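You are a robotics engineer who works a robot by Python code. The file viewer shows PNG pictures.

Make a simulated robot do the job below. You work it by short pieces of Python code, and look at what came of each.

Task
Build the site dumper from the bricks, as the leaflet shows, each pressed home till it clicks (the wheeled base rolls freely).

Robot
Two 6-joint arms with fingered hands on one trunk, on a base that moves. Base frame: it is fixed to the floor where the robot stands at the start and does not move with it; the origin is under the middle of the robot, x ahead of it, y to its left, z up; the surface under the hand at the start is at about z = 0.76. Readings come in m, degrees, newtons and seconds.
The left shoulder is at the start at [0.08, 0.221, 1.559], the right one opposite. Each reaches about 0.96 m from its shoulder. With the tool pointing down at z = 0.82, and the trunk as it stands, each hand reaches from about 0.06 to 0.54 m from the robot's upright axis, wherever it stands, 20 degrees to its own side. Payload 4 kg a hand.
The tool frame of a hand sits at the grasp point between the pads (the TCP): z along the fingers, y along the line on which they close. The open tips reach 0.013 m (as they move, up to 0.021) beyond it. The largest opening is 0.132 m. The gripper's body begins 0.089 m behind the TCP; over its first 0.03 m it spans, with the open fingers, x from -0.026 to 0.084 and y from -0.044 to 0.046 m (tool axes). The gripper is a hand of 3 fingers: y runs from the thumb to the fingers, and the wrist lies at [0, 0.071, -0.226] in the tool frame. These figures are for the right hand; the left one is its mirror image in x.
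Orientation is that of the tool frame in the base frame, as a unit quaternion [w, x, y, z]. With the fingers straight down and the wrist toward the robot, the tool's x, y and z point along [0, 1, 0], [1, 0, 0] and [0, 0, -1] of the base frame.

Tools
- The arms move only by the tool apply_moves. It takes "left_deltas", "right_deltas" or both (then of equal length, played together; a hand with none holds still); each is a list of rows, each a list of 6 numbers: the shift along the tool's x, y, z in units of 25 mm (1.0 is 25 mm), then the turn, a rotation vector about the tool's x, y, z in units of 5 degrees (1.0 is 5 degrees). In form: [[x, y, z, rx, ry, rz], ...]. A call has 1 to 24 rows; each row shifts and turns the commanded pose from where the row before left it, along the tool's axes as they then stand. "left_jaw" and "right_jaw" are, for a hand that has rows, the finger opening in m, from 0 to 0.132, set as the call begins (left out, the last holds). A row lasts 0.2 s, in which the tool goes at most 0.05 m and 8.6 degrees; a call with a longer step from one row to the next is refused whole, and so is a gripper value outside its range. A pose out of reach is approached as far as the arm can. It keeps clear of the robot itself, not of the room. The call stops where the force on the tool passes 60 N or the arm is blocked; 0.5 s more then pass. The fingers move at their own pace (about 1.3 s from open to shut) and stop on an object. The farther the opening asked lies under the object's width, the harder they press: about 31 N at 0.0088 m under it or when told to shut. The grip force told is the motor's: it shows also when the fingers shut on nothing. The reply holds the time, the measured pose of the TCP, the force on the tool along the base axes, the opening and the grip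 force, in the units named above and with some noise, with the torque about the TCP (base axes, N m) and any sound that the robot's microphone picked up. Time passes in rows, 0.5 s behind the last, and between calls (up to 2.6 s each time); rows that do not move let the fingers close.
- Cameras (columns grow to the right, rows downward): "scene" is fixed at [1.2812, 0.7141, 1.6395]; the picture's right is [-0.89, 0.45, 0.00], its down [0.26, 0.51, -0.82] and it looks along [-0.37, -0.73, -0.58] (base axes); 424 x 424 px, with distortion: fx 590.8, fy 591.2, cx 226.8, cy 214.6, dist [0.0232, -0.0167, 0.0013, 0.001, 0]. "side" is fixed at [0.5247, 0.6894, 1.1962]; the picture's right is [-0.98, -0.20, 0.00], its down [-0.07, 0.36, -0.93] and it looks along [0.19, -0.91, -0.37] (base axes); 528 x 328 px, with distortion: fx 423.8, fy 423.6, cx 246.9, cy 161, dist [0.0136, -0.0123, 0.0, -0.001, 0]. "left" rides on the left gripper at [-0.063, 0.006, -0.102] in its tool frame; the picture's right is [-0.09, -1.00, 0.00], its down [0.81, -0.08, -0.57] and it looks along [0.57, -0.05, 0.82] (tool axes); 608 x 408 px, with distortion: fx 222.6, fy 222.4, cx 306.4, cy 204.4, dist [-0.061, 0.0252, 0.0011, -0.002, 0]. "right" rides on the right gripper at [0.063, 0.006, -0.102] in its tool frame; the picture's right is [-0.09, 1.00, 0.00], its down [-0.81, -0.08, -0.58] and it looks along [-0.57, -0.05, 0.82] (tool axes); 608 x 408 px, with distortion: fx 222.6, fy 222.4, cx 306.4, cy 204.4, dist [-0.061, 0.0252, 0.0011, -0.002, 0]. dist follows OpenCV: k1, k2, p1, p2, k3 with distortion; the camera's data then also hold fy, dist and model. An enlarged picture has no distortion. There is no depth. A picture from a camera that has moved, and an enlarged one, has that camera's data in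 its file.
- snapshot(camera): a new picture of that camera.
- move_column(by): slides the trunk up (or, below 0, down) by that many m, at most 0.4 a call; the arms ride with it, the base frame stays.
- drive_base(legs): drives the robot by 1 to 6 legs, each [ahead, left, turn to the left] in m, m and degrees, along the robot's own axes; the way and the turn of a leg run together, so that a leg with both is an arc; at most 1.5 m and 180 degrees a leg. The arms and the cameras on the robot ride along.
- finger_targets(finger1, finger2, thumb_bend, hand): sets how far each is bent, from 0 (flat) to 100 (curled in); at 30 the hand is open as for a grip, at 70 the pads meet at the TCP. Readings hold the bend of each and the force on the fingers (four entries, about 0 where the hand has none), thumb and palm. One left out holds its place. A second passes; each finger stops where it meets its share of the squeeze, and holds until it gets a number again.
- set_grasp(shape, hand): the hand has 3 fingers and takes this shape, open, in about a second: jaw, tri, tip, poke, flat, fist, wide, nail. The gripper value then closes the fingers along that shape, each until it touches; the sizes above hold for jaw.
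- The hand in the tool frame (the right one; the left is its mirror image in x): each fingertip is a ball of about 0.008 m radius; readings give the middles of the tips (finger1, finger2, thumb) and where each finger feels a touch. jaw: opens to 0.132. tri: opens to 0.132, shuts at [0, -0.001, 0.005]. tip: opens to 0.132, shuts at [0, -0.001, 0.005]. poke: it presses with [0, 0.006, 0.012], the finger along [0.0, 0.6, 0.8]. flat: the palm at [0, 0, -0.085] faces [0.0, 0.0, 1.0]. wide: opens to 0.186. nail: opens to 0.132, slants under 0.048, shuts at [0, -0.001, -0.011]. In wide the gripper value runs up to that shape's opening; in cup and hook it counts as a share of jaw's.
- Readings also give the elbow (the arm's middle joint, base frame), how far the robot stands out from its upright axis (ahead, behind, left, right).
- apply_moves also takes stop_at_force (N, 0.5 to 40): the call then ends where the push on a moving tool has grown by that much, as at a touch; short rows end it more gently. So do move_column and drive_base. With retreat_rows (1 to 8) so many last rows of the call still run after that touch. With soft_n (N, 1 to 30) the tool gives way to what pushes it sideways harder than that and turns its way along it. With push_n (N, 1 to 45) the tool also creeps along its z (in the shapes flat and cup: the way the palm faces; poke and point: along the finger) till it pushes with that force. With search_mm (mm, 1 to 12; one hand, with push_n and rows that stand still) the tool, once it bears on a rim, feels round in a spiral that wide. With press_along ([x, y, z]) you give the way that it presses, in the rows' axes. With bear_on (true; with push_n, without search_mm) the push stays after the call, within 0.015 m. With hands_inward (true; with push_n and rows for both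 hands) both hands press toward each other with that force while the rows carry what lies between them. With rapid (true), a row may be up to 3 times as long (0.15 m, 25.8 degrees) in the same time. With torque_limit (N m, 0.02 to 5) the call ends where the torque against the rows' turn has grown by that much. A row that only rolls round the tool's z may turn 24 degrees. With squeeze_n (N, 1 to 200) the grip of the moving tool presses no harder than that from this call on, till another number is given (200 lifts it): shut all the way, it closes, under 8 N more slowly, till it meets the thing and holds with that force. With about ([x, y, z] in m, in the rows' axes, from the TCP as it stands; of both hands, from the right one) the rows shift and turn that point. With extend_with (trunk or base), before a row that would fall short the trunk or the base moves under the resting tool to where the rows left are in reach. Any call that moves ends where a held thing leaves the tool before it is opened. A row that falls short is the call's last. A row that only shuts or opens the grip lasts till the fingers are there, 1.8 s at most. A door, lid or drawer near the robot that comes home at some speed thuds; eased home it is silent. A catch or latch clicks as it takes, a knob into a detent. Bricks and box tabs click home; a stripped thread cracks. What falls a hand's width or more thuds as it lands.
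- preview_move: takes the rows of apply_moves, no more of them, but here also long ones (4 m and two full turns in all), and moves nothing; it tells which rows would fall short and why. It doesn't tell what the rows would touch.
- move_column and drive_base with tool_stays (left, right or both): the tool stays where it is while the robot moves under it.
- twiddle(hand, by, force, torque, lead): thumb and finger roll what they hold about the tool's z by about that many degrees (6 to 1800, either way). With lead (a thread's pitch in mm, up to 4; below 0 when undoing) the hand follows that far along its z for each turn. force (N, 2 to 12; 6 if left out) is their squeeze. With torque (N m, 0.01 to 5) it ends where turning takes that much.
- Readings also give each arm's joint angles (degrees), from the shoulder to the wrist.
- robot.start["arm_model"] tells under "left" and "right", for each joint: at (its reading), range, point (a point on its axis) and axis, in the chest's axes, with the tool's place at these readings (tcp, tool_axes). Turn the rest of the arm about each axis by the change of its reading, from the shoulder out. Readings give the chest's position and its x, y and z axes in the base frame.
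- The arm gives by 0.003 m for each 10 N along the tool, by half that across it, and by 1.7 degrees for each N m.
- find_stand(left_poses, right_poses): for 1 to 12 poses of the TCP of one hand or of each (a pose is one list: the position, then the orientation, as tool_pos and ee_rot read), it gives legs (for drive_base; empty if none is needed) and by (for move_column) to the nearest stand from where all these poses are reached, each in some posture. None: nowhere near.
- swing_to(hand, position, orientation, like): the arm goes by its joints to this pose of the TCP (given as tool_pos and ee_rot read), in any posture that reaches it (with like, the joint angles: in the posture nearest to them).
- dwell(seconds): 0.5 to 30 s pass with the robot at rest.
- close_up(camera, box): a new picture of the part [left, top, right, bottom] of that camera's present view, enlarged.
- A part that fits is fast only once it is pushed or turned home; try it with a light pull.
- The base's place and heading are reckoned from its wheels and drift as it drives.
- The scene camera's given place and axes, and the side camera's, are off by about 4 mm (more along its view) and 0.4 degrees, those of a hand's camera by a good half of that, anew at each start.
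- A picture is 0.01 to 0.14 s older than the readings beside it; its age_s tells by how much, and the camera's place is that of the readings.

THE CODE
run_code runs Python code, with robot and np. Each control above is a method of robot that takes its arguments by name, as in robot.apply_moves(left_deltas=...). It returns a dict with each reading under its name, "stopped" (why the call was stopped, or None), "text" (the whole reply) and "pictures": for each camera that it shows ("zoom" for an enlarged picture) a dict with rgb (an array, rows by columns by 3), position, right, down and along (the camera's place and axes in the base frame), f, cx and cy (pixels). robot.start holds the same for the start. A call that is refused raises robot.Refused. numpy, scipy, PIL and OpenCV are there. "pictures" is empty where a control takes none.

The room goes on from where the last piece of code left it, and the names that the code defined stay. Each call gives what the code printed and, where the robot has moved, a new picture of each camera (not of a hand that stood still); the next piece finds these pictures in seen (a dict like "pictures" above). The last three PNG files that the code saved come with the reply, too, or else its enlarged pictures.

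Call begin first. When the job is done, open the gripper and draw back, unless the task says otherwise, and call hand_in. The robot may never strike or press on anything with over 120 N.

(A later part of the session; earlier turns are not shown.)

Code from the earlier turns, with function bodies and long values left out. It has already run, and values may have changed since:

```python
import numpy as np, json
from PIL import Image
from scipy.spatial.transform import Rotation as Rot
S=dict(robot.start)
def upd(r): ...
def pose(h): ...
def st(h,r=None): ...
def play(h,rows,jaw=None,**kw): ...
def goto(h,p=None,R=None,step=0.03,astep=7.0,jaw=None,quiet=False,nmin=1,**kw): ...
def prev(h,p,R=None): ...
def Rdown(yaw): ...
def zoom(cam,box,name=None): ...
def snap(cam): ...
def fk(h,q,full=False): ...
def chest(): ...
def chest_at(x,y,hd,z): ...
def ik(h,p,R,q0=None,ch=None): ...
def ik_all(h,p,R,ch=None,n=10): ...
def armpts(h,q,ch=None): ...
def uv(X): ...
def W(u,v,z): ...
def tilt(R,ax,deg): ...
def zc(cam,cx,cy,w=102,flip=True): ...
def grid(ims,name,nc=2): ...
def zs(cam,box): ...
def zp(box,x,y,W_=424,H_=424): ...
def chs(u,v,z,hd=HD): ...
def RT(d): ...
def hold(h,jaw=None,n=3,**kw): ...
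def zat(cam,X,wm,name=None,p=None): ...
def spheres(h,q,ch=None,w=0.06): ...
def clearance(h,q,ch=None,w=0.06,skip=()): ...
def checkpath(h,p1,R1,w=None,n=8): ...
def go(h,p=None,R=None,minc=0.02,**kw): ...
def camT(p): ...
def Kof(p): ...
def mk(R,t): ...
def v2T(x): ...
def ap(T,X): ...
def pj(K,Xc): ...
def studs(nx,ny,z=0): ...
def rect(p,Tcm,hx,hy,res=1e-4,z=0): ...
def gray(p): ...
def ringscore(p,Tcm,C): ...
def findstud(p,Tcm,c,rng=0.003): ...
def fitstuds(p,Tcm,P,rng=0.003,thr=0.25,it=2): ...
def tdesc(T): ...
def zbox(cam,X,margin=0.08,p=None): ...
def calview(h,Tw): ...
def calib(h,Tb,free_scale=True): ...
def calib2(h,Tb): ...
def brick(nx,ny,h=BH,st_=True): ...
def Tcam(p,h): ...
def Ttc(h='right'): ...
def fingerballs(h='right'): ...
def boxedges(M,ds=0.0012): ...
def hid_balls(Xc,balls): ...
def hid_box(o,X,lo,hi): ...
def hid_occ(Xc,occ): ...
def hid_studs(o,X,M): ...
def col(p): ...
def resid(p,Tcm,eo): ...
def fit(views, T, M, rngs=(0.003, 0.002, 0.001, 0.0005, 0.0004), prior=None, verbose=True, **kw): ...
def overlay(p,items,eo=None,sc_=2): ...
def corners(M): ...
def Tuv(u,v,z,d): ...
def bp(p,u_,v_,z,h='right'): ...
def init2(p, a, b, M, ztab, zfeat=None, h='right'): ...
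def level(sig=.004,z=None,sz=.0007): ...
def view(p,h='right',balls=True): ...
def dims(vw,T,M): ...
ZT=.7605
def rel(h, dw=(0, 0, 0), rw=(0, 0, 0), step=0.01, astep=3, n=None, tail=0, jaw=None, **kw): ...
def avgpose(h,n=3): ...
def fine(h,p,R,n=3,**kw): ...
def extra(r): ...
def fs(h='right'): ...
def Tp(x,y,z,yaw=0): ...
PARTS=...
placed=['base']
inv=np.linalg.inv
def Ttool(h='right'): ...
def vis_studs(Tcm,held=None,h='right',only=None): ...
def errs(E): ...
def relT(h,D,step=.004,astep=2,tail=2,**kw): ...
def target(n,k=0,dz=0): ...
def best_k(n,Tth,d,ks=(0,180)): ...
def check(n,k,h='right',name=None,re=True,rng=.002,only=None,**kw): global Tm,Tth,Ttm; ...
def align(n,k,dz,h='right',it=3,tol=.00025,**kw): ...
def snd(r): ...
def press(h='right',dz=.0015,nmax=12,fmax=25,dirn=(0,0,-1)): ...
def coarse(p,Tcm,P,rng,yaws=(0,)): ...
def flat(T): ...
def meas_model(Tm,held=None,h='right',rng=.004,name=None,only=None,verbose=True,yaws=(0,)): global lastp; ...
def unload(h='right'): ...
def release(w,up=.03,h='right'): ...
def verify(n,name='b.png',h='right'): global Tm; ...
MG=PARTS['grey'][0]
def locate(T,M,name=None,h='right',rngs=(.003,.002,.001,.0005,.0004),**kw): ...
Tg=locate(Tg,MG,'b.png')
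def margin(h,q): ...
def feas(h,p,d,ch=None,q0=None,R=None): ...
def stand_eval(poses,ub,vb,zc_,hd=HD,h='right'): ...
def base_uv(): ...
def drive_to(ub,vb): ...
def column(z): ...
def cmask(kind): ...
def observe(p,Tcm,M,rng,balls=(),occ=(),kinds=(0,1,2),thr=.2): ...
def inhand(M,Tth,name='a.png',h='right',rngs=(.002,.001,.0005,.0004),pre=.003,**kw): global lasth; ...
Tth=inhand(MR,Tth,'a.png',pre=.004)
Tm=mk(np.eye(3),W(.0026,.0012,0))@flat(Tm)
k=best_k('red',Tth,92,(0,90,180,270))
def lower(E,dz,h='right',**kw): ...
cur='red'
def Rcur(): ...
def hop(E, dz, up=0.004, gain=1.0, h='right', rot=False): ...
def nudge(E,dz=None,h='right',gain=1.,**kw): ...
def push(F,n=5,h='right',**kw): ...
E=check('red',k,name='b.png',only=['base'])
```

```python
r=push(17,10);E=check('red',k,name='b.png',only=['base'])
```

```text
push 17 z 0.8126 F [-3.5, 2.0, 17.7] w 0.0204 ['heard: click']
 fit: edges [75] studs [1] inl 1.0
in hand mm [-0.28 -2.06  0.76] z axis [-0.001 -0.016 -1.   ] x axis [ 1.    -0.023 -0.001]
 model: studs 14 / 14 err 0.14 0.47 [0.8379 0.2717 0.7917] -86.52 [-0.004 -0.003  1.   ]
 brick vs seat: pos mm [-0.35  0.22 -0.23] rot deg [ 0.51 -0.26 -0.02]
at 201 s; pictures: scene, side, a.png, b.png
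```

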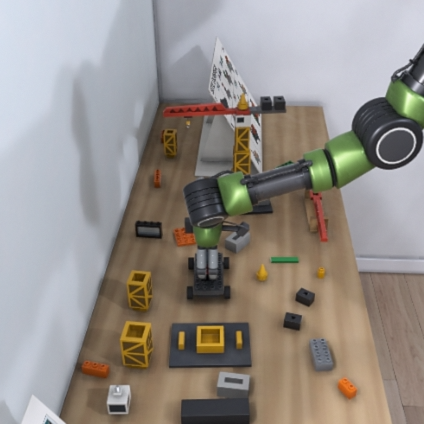

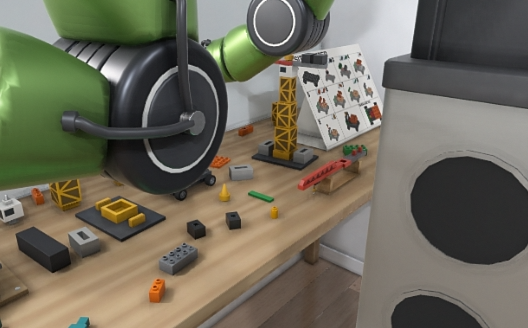

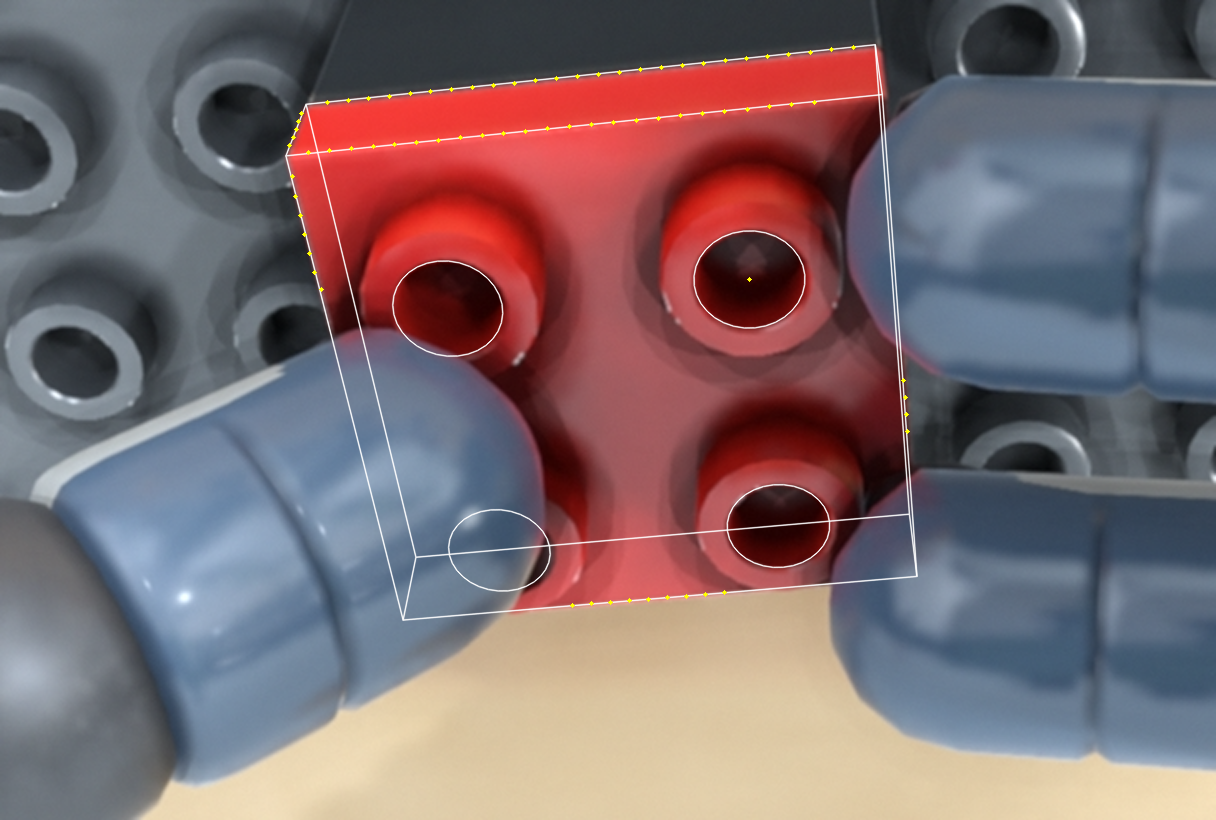

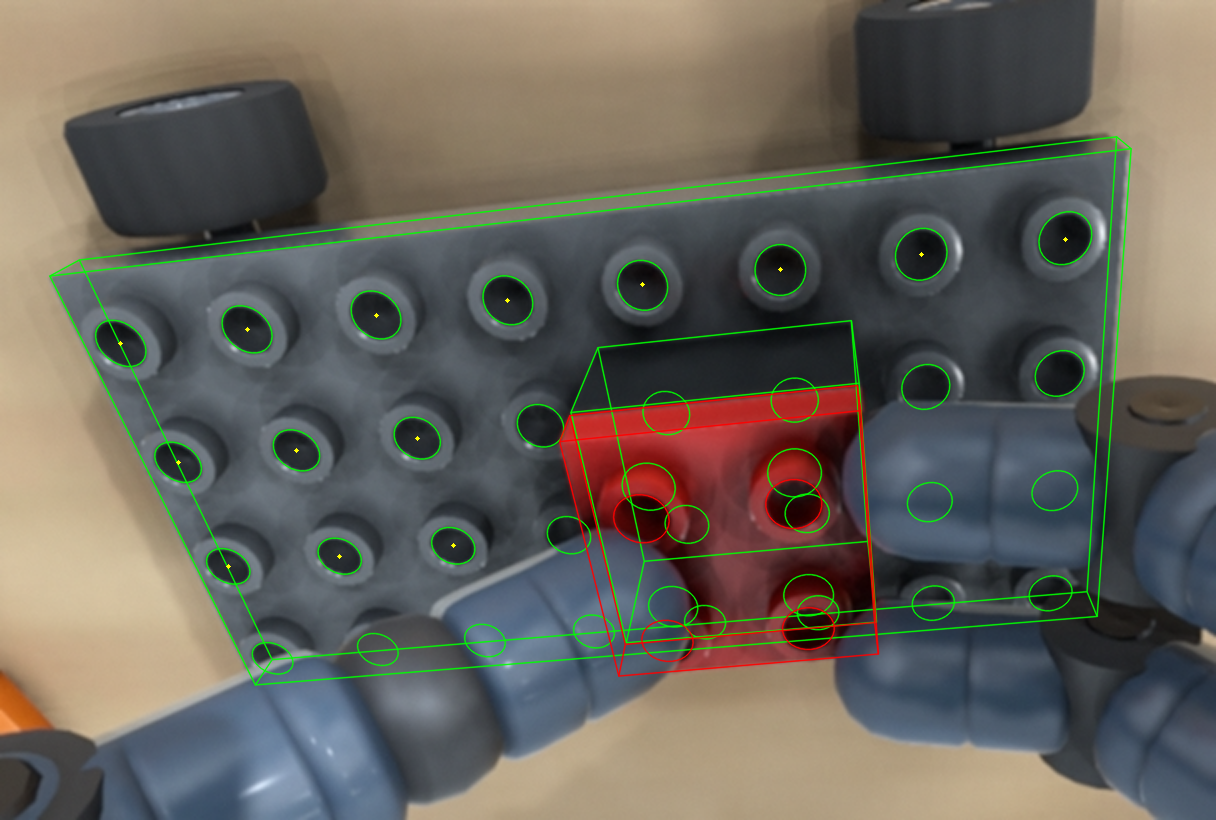

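```python
release(.044,.03);placed.append('red');verify('red',name=None)
upd(robot.set_grasp(shape='jaw',hand='right'))
go('right',W(.80,.33,.86),RT(105),jaw=.078,squeeze_n=200);go('right',W(.612,.48,.83),RT(100));hold('right',None,2);print(S['right_joint angles'])
Tg=locate(mk(np.eye(3),W(.0026,.0012,0))@Tg,MG,'b.png')
pk=zat('right',W(.58,.54,.77),.13,'c.png')
```

```text
released [0.1, -0.4, 6.1] []
[]
 model: studs 12 / 19 err 0.15 0.67 [0.8378 0.2716 0.792 ] -86.48 [-0.008 -0.005  1.   ]
 VERIFY red (height over seat, sideways) mm per stud: [(-5.48, 0.18), (2.56, 0.52), (0.23, 0.21), (0.13, 0.23)]
right t 209.0 p [ 0.8584 -0.1083  0.8611] z [-0.002 -0.002 -1.   ] yaw_y 75.86 F [-0.7, -0.4, -1.1] w 0.0687 gf 0.1 stop None
right t 211.8 p [0.7699 0.1192 0.8292] z [ 0.006  0.001 -1.   ] yaw_y 70.3 F [-0.1, 0.1, 0.1] w 0.0776 gf 0.0 stop None
[-48.5, -2.6, 0.0, 87.6, -32.2, -109.1, -55.4]
 fit: edges [240] studs [8] inl 0.98
located [0.6132 0.4784 0.7602] 96.79 [-0.002  0.002  1.   ]
at 213 s; pictures: scene, right, side, a.png, b.png, c.png
```

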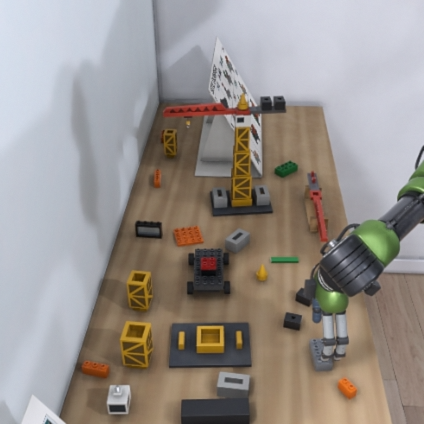

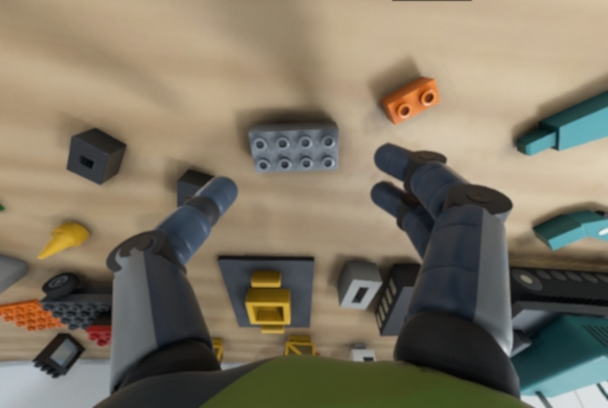

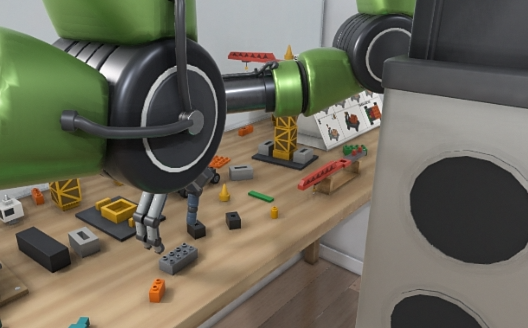

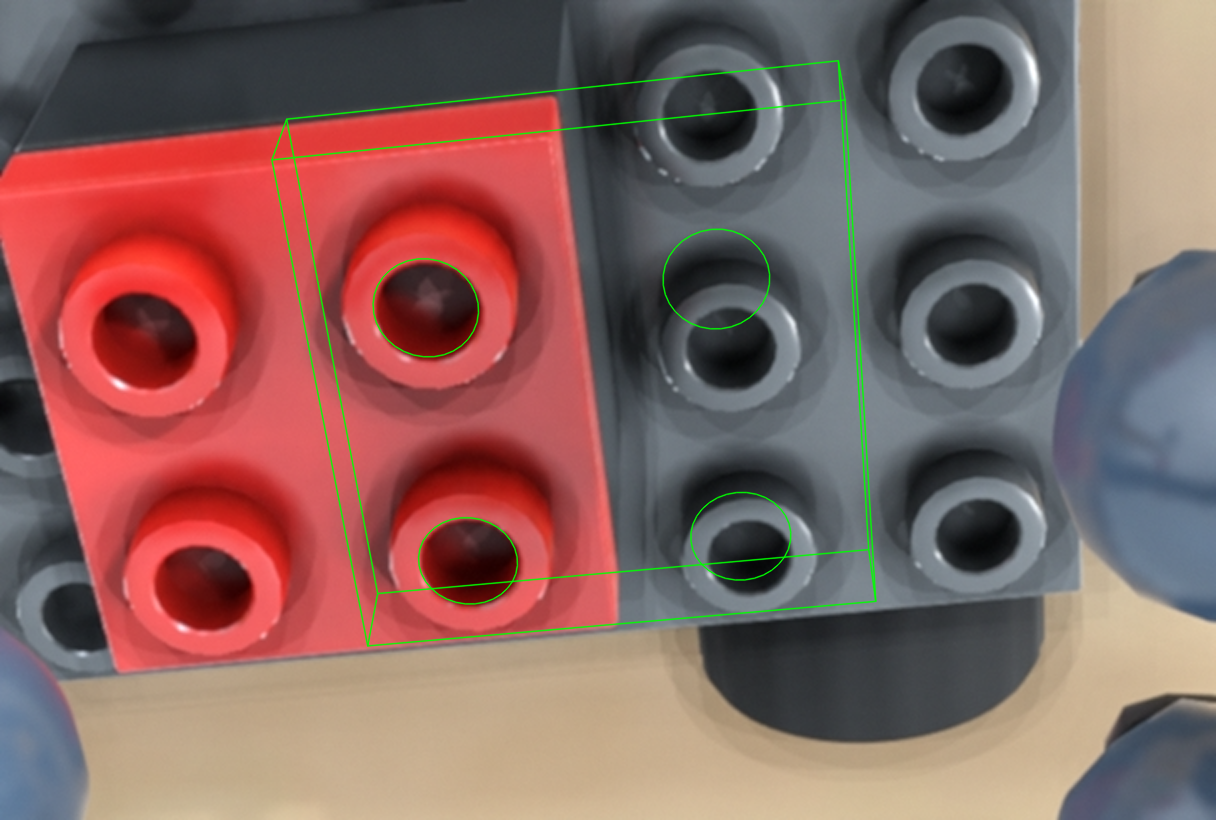

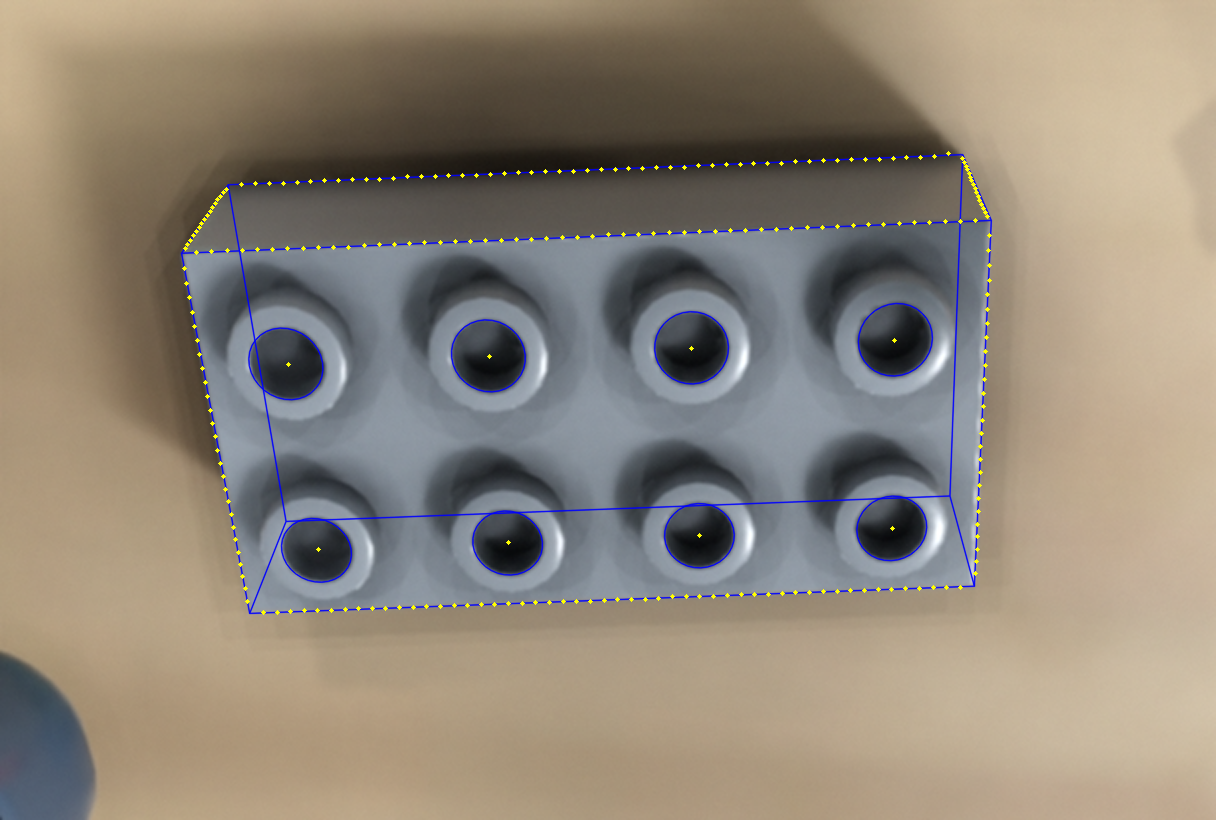

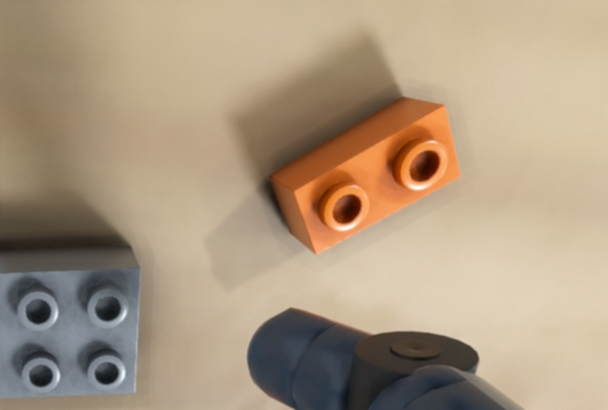

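```python
Tm=flat(Tm)@Tp(16,0,0)
def meas_model(Tm,held=None,h='right',rng=.004,name=None,only=None,verbose=True,yaws=(0,),wide=False):
    global lastp
    Tc=Ttool(h)@Ttc(h);Tcm=inv(Tc)@flat(Tm)
    if wide:
        p=zbox(h,ap(flat(Tm),np.array([[a*.085,b*.034,z] for a in(-1,1) for b in(-1,1) for z in(0,.03)])),.0);P=vis_studs(Tcm,held,h)
        xs=np.arange(-.036,.0361,.0005);ys=np.arange(-.005,.0051,.0005);G=np.stack(np.meshgrid(xs,ys),-1).reshape(-1,2);G=np.c_[G,0*G[:,0]];best=(-1,)
        for yw in(-1.5,0,1.5):
            tot=sum(np.clip(ringscore(p,Tcm@Tp(0,0,0,yw),s+G),0,.45)**2 for s in P);j=tot.argmax()
            if tot[j]>best[0]: best=(tot[j],yw,G[j],tot[np.abs(G[:,0]-G[j,0])>.006].max())
        print(' wide search: shift mm',(best[2]*1e3).round(1),'yaw',best[1],'score %.2f vs %.2f'%(best[0],best[3]))
        Tcm=Tcm@Tp(0,0,0,best[1])@mk(np.eye(3),best[2]);Tm=Tc@Tcm
    P=vis_studs(Tcm,held,h,only);p=zbox(h,ap(flat(Tm),np.r_[P+[.005,.005,0],P-[.005,.005,0]]),.08)
    Tcm=coarse(p,Tcm,P,max(rng,.004),yaws);P=vis_studs(Tcm,held,h,only)
    Tcm,I,Q,e=fitstuds(p,Tcm,P,.0012,it=2)
    keep=[i for i,x in zip(I,e) if x<max(1.0,3*np.median(e))]
    Tcm,I,Q,e=fitstuds(p,Tcm,P[keep],.0008,it=1)
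    T=Tcam(p,h)@Tcm
    if verbose: print(' model: studs',len(I),'/',len(P),'err',np.median(e).round(2),e.max().round(2),*tdesc(T),'' if len(I)>.8*len(P) else 'FEW STUDS!')
    if name: Image.fromarray(overlay(p,[(Tcm@PARTS[k][1],PARTS[k][0],(0,255,0)) for k in placed]+([(held[0],held[1],(255,0,0))] if held else []),dict(q=Q,SQ=Q))).save(name)
    lastp=p
    return Tcm,T
MO2=PARTS['o2'][0];To2=locate(init2(pk,(343,208),(423,165),MO2,ZT),MO2,None)
print(np.array([uv(x) for x in ap(To2,corners(MO2))[::2]]))
def grasp(T,d,wopen,width,hb=.0145,F=25,off=(0,0,0),h='right',lift=.03,zhi=.045,M=None):
    global Tth
    c=ap(T,np.array(off,float));Rg=RT(d);z=ZT+hb+.005
    fine(h,[c[0],c[1],ZT+zhi],Rg,jaw=wopen);p,R=avgpose(h,2)
    r=rel(h,[c[0]-p[0],c[1]-p[1],z-p[2]],step=.005,stop_at_force=3,tail=1);fs(h)
    if r['stopped']: raise RuntimeError('touched on the way down')
    Tth=inv(Ttool(h))@T
    r=hold(h,max(0,width-.012),8,squeeze_n=F);fs(h);print(snd(r))
    r=rel(h,[0,0,lift],step=.008,tail=2);fs(h);print(snd(r))
    Tth=inhand(M,Tth,'a.png')
grasp(Tg,96.8,.076,.0634,M=MG)
```

```text
fit: edges [162] studs [2] inl 1.0
located [0.5727 0.5553 0.7596] 125.57 [-0.002  0.001  1.   ]
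[[0.5881 0.547  0.7596]
 [0.5756 0.5381 0.7596]
 [0.5699 0.5725 0.7596]
 [0.5573 0.5636 0.7595]]
  F [-0.2, -0.7, -0.6] M [-0.02, 0.0, 0.01] w 0.0763 gf 0.0 ff [0.0, 0.0, 0.0, 0.1, 0.0, 0.0] tips [[0.0117, 0.046, 0.0051], [-0.0125, 0.0462, 0.0045], [-0.0001, -0.0479, 0.004]] uv [0.6149 0.4801 0.7806]
  F [0.1, 0.7, -0.1] M [-0.01, -0.01, 0.0] w 0.0578 gf 22.2 ff [11.0, 11.5, 0.1, 0.0, 22.5, 0.0] tips [[0.0123, 0.0384, 0.0053], [-0.0119, 0.0381, 0.0044], [0.0002, -0.0367, 0.0026]] uv [0.615  0.48   0.7806]
[]
  F [0.2, 0.4, -0.4] M [0.0, 0.03, -0.02] w 0.0578 gf 22.2 ff [11.0, 11.5, 0.0, 0.0, 22.5, 0.1] tips [[0.0123, 0.0384, 0.0053], [-0.0119, 0.0381, 0.0044], [0.0002, -0.0367, 0.0026]] uv [0.6145 0.4811 0.808 ]
[]
 fit: edges [187] studs [8] inl 0.98
in hand mm [ 2.54  1.06 18.04] z axis [-0.001  0.022 -1.   ] x axis [-0.003  1.     0.022]
at 221 s; pictures: scene, right, side, a.png
```

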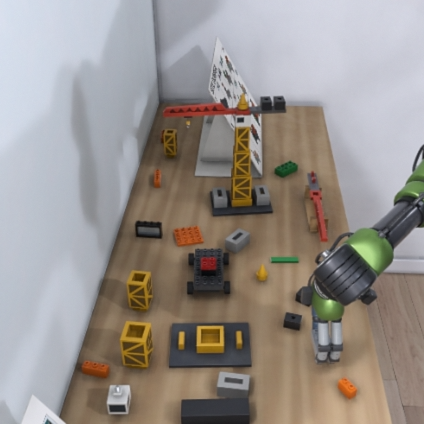

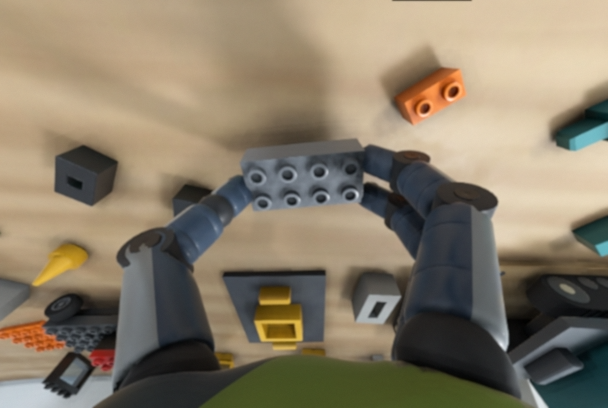

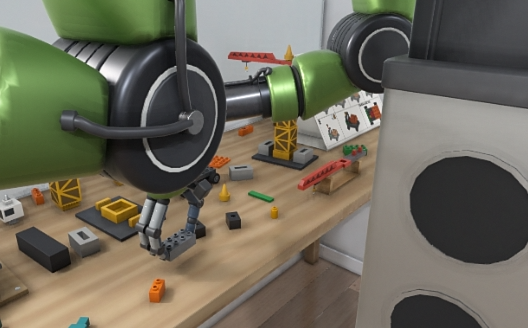

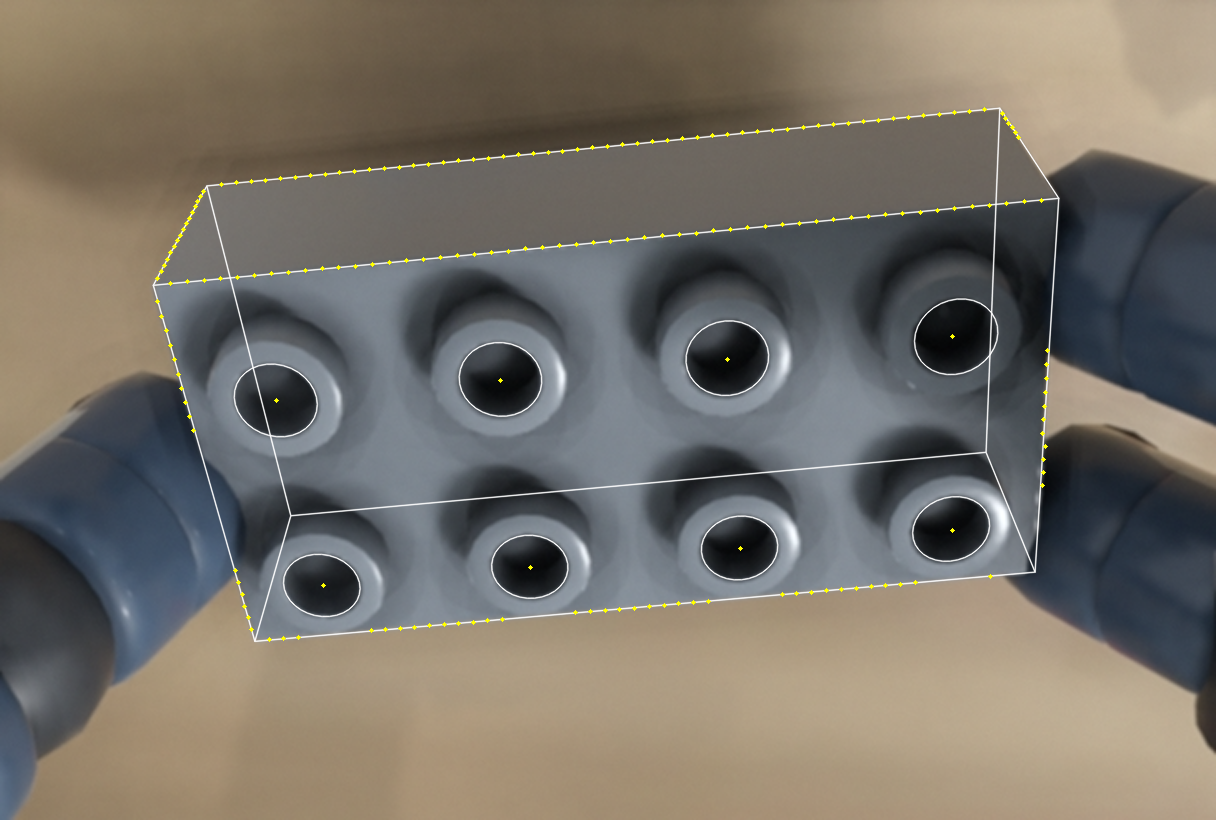

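```python
go('right',W(.63,.48,.85),RT(115),step=.015);go('right',W(.72,.50,.91),RT(150),step=.02)
drive_to(.284,.255);column(1.46)
cur='grey';k=best_k(cur,Tth,182);print(k)
Tt=Tm@target(cur,k,.05)@inv(Tth);go('right',Tt[:3,3],Tt[:3,:3],step=.015);print(S['right_joint angles']);hold('right',None,2)
Tth=inhand(MG,Tth,None)
Tcm,Tm=meas_model(Tm,(inv(Ttc())@Tth,MG),wide=True,name='b.png')
```

```text
right t 221.9 p [0.7836 0.1059 0.8525] z [-0.004  0.002 -1.   ] yaw_y 85.3 F [-0.7, 1.1, -0.1] w 0.0578 gf 23.1 stop None
right t 223.8 p [0.8744 0.0803 0.9101] z [-0.005 -0.004 -1.   ] yaw_y 120.74 F [-0.2, 0.2, -0.3] w 0.0578 gf 22.1 stop None
drove None (array([0.28  , 0.2576]), -29.7) []
column None 1.4603
180
right t 229.4 p [ 0.8447 -0.2193  0.8608] z [-0.02   0.013 -1.   ] yaw_y 154.01 F [1.2, 0.7, 0.3] w 0.0578 gf 22.1 stop None
[-24.3, 11.4, 0.0, 82.8, -14.8, -58.1, -155.6]
 fit: edges [188] studs [8] inl 0.98
in hand mm [ 2.47  0.78 17.93] z axis [ 0.001  0.007 -1.   ] x axis [0.001 1.    0.007]
 wide search: shift mm [ 4.5 -2.   0. ] yaw 0 score 3.24 vs 1.32
 model: studs 16 / 16 err 0.14 0.26 [0.8369 0.2494 0.7926] -86.74 [ 0.002 -0.001  1.   ]
at 230 s; pictures: scene, right, left, side, b.png
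```

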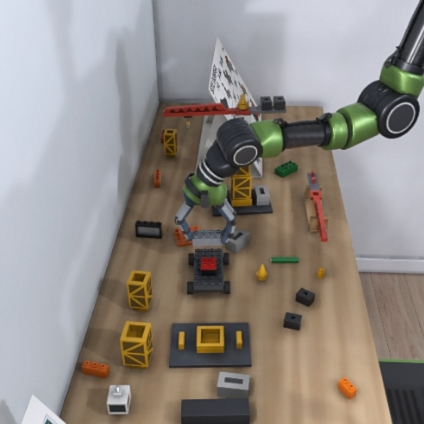

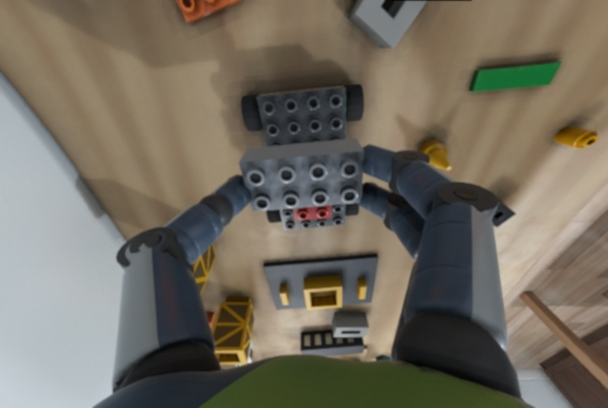

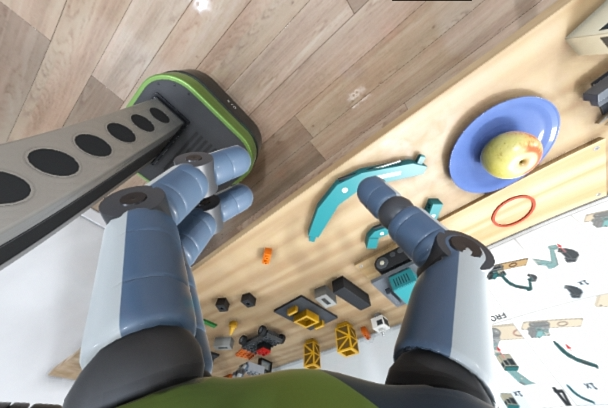

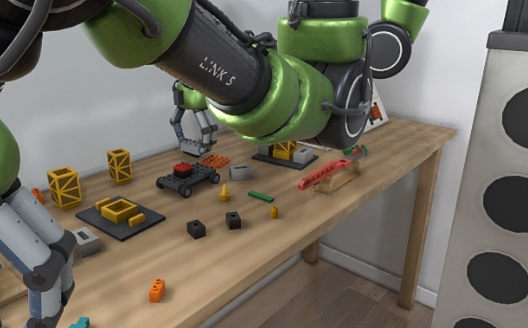

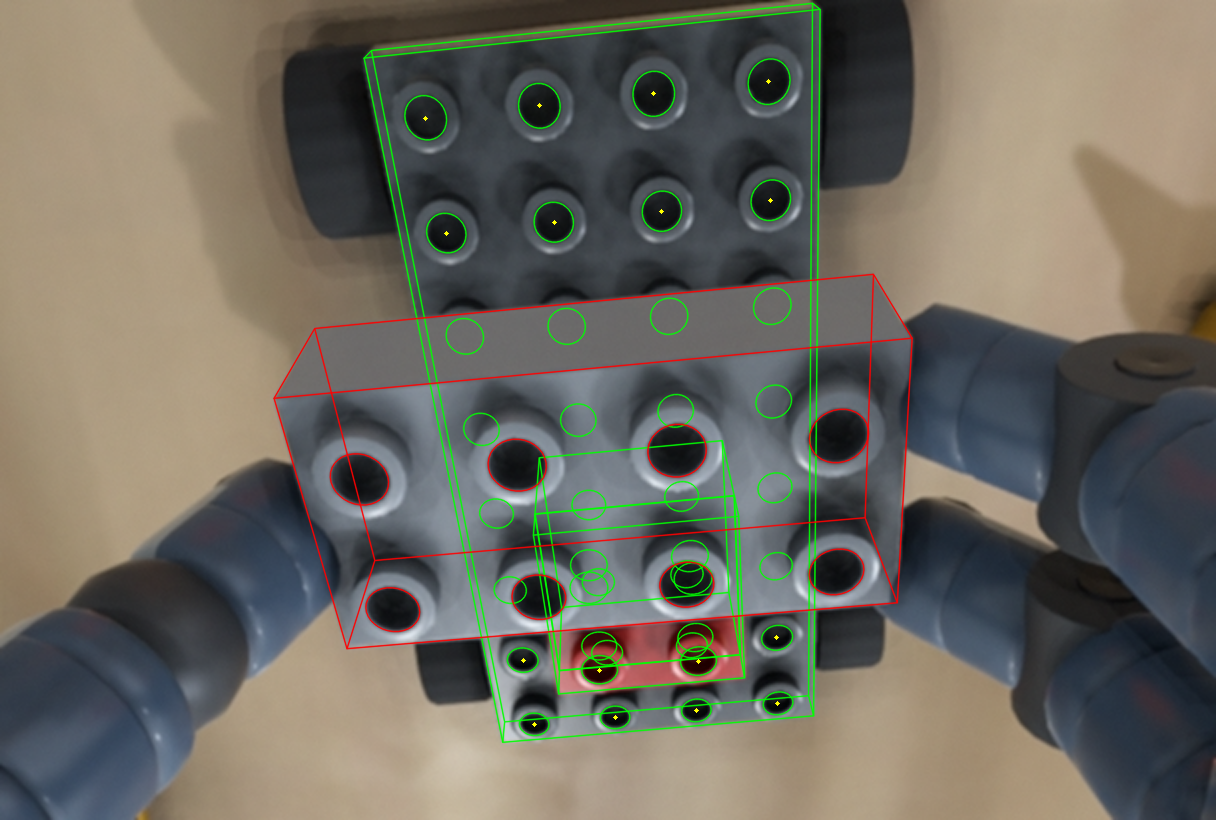

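```python
def settle(dz=.0058,tol=.0002,n=10,first=.014,**kw):
    E=check(cur,k,re=False,**kw)
    if first:
        relT('right',Ttm@target(cur,k,first)@inv(Tth),step=.006)
        E=check(cur,k,re=True,**kw)
        for i in range(3):
            relT('right',Ttm@target(cur,k,dz+.0012)@inv(Tth),step=.003);E=check(cur,k,re=False,**kw)
            rv=Rot.from_matrix(E[:3,:3]).as_rotvec(degrees=True)
            if abs(rv[2])<.25 and np.linalg.norm(rv[:2])<.6: break
    for i in range(n):
        if np.linalg.norm(E[:2,3])<tol and E[2,3]<dz+.0015: break
        nudge(E,dz);E=check(cur,k,re=False,**kw)
    return E
E=settle();E=check(cur,k,name='b.png')
```

```text
model: studs 16 / 16 err 0.14 0.26 [0.8369 0.2494 0.7926] -86.76 [ 0.002 -0.     1.   ] 
 brick vs seat: pos mm [-2.19 -4.23 49.25] rot deg [-0.3  -0.71  0.16]
 fit: edges [190] studs [8] inl 0.96
in hand mm [ 2.69  0.83 17.6 ] z axis [-0.001  0.006 -1.   ] x axis [0.002 1.    0.006]
 model: studs 14 / 14 err 0.33 0.52 [0.8378 0.2506 0.793 ] -86.76 [0.002 0.001 1.   ] 
 brick vs seat: pos mm [ 0.12 -2.17 15.04] rot deg [ 0.4 -0.   0.2]
 model: studs 13 / 13 err 0.27 0.62 [0.8371 0.2499 0.792 ] -86.64 [-0.    -0.001  1.   ] 
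 brick vs seat: pos mm [ 0.23 -0.16  7.45] rot deg [ 0.   -0.16  0.2 ]
 model: studs 13 / 13 err 0.24 0.56 [0.8376 0.2497 0.7924] -86.63 [-0.  0.  1.] 
 brick vs seat: pos mm [ 0.15 -0.01  4.85] rot deg [ 0.02 -0.09  0.21]
 fit: edges [189] studs [8] inl 0.96
in hand mm [ 2.78  0.77 17.51] z axis [-0.003  0.013 -1.   ] x axis [-0.002  1.     0.013]
 model: studs 13 / 13 err 0.32 0.55 [0.8376 0.2497 0.7925] -86.63 [0.    0.001 1.   ] 
 brick vs seat: pos mm [0.09 0.09 4.92] rot deg [ 0.11  0.34 -0.01]
at 234 s; pictures: scene, right, side, a.png, b.png
```

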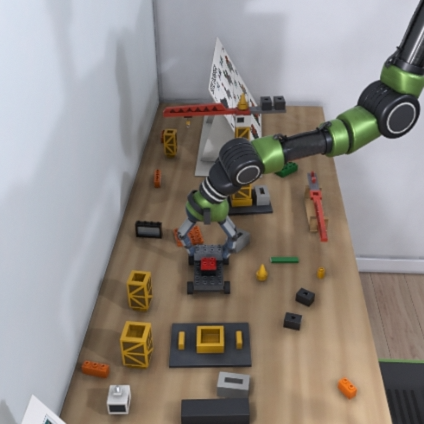

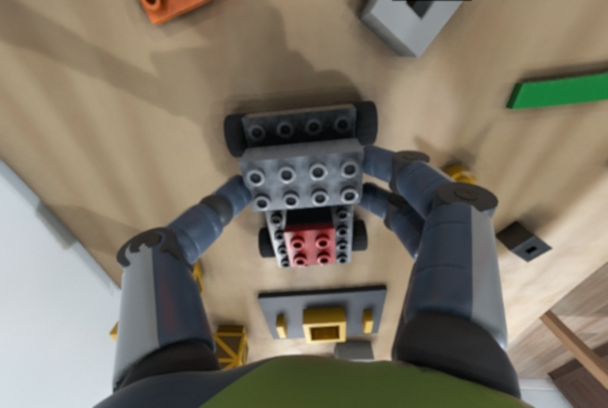

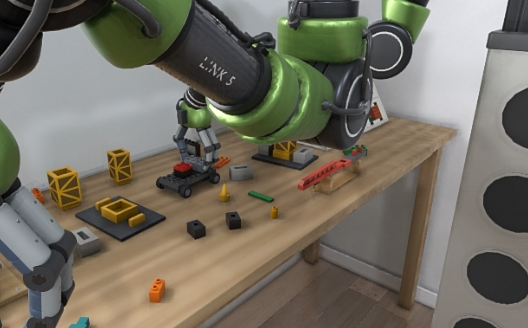

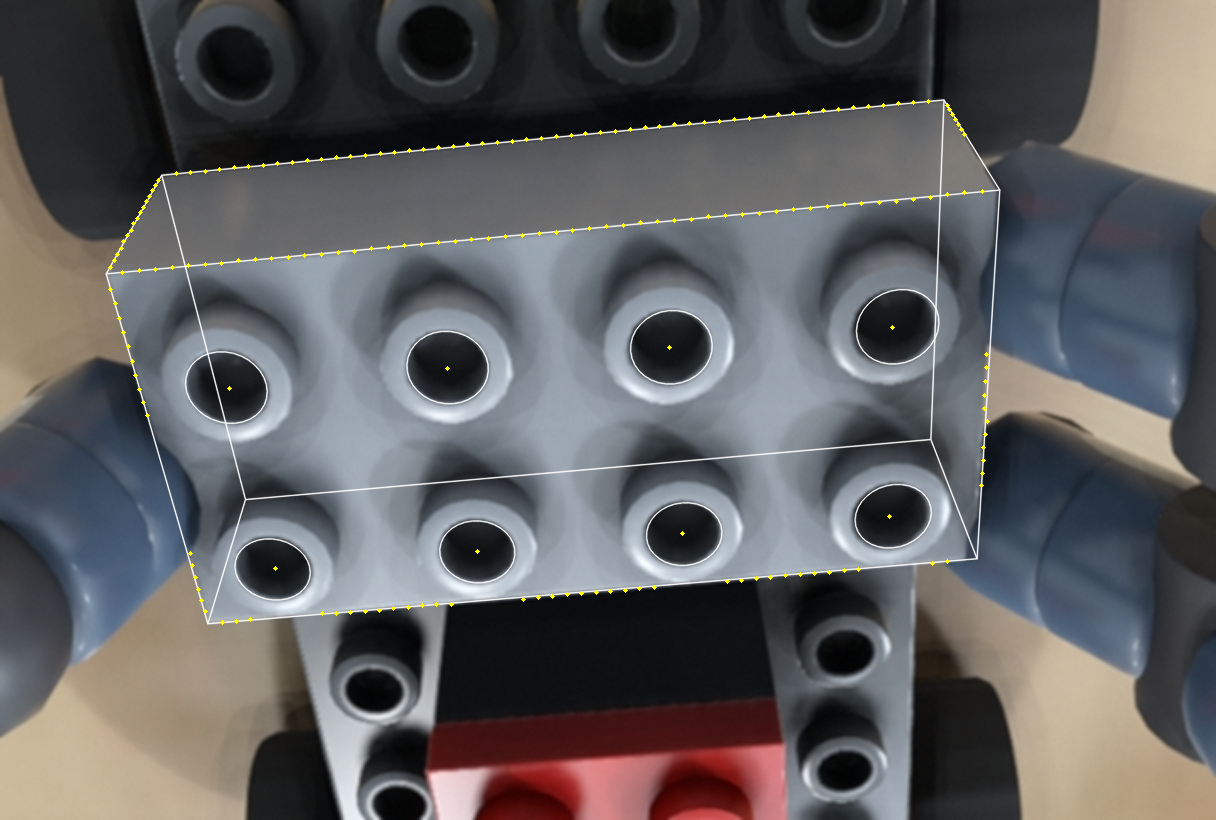

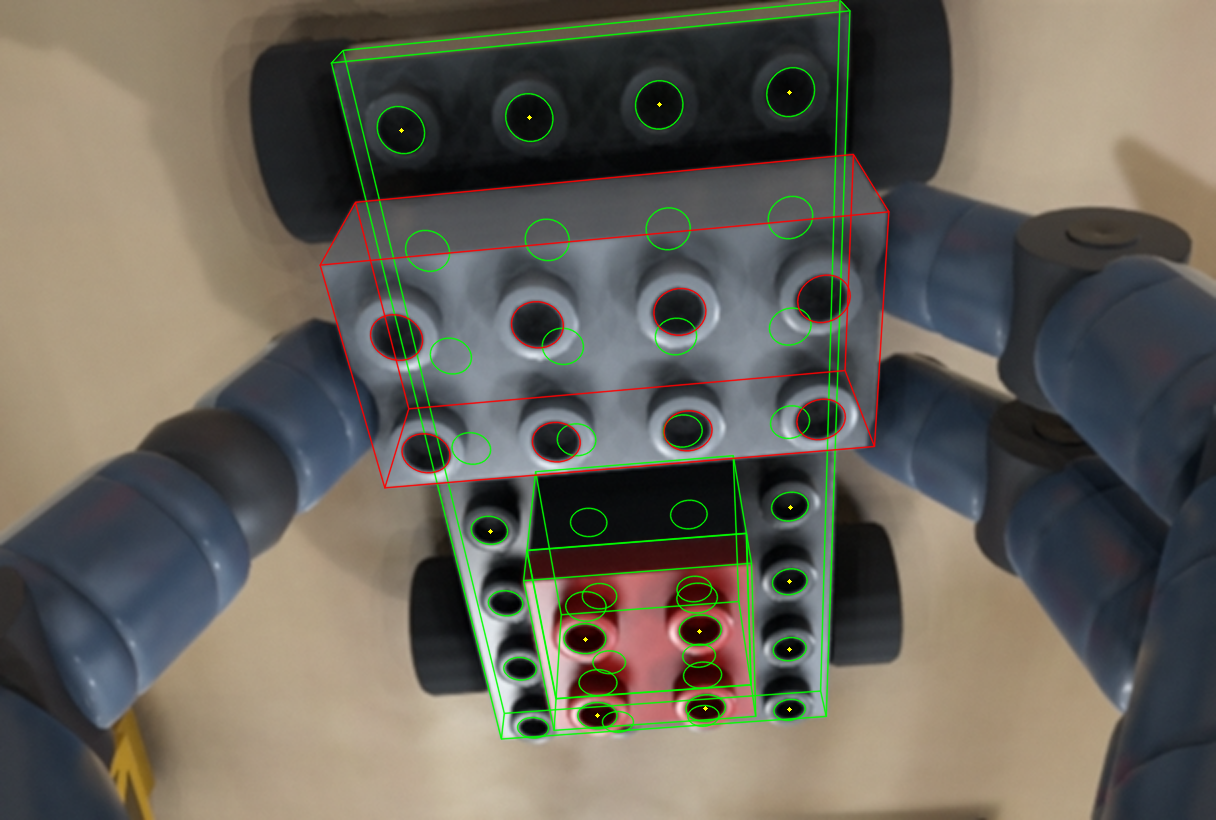

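```python
r=push(4);E=check(cur,k)
for F in(15,22,28):
    r=push(F,10);E=check(cur,k,name='b.png');fs()
    if 'click' in r['text']: break
```

```text
push 4 z 0.8145 F [-1.9, 0.4, 5.1] w 0.0578 []
 fit: edges [190] studs [8] inl 0.96
in hand mm [ 2.81  0.83 17.26] z axis [-0.008  0.006 -1.   ] x axis [0.001 1.    0.006]
 model: studs 13 / 13 err 0.3 0.57 [0.8371 0.25   0.7932] -86.73 [ 0.    -0.002  1.   ] 
 brick vs seat: pos mm [ 0.07 -0.23  3.31] rot deg [ 0.35 -0.08  0.14]
push 15 z 0.8124 F [-3.0, 0.7, 14.3] w 0.0575 []
 fit: edges [188] studs [8] inl 0.95
in hand mm [ 3.07  1.05 16.4 ] z axis [-0.026  0.003 -1.   ] x axis [0.    1.    0.003]
 model: studs 13 / 13 err 0.32 0.54 [0.8366 0.2498 0.7922] -86.69 [ 0.001 -0.001  1.   ] 
 brick vs seat: pos mm [ 0.06 -0.14  2.91] rot deg [ 1.45 -0.11  0.09]
  F [-3.0, 0.7, 14.3] M [0.01, 0.08, 0.03] w 0.0575 gf 22.5 ff [13.0, 12.8, 0.1, 0.0, 22.2, 0.0] tips [[0.0117, 0.0368, 0.0042], [-0.0115, 0.0374, 0.0052], [0.0003, -0.0371, 0.0038]] uv [0.8392 0.2218 0.8124]
push 22 z 0.8087 F [-2.0, 1.0, 21.5] w 0.0582 []
 fit: edges [203] studs [8] inl 0.95
in hand mm [ 2.93  2.15 15.42] z axis [-0.017  0.013 -1.   ] x axis [0.001 1.    0.013]
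 model: studs 13 / 13 err 0.32 0.53 [0.8374 0.2516 0.7916] -86.66 [-0.    -0.001  1.   ] 
 brick vs seat: pos mm [ 0.08 -0.18  0.49] rot deg [0.81 0.42 0.16]
  F [-2.0, 1.0, 21.5] M [0.06, 0.17, -0.01] w 0.0582 gf 25.4 ff [14.6, 14.6, 0.1, 0.1, 26.4, 0.0] tips [[0.0119, 0.0398, 0.0039], [-0.0117, 0.0395, 0.0059], [0.0003, -0.0354, 0.0034]] uv [0.8404 0.2224 0.8087]
push 28 z 0.8081 F [-2.8, 1.9, 27.1] w 0.0585 ['heard: click']
 fit: edges [207] studs [8] inl 0.96
in hand mm [ 2.74  2.89 14.4 ] z axis [-0.002  0.004 -1.   ] x axis [0.    1.    0.004]
 model: studs 13 / 13 err 0.23 0.53 [0.8367 0.2518 0.7917] -86.66 [-0.001 -0.     1.   ] 
 brick vs seat: pos mm [ 0.1  -0.19  0.09] rot deg [-0.11  0.07  0.14]
  F [-2.8, 1.9, 27.1] M [0.1, 0.24, -0.02] w 0.0585 gf 25.2 ff [14.8, 15.4, 0.1, 0.0, 27.2, 0.0] tips [[0.0119, 0.0398, 0.0039], [-0.0117, 0.0395, 0.0059], [0.0, -0.0355, 0.0019]] uv [0.8428 0.2232 0.8081]
at 242 s; pictures: scene, right, side, a.png, b.png
```

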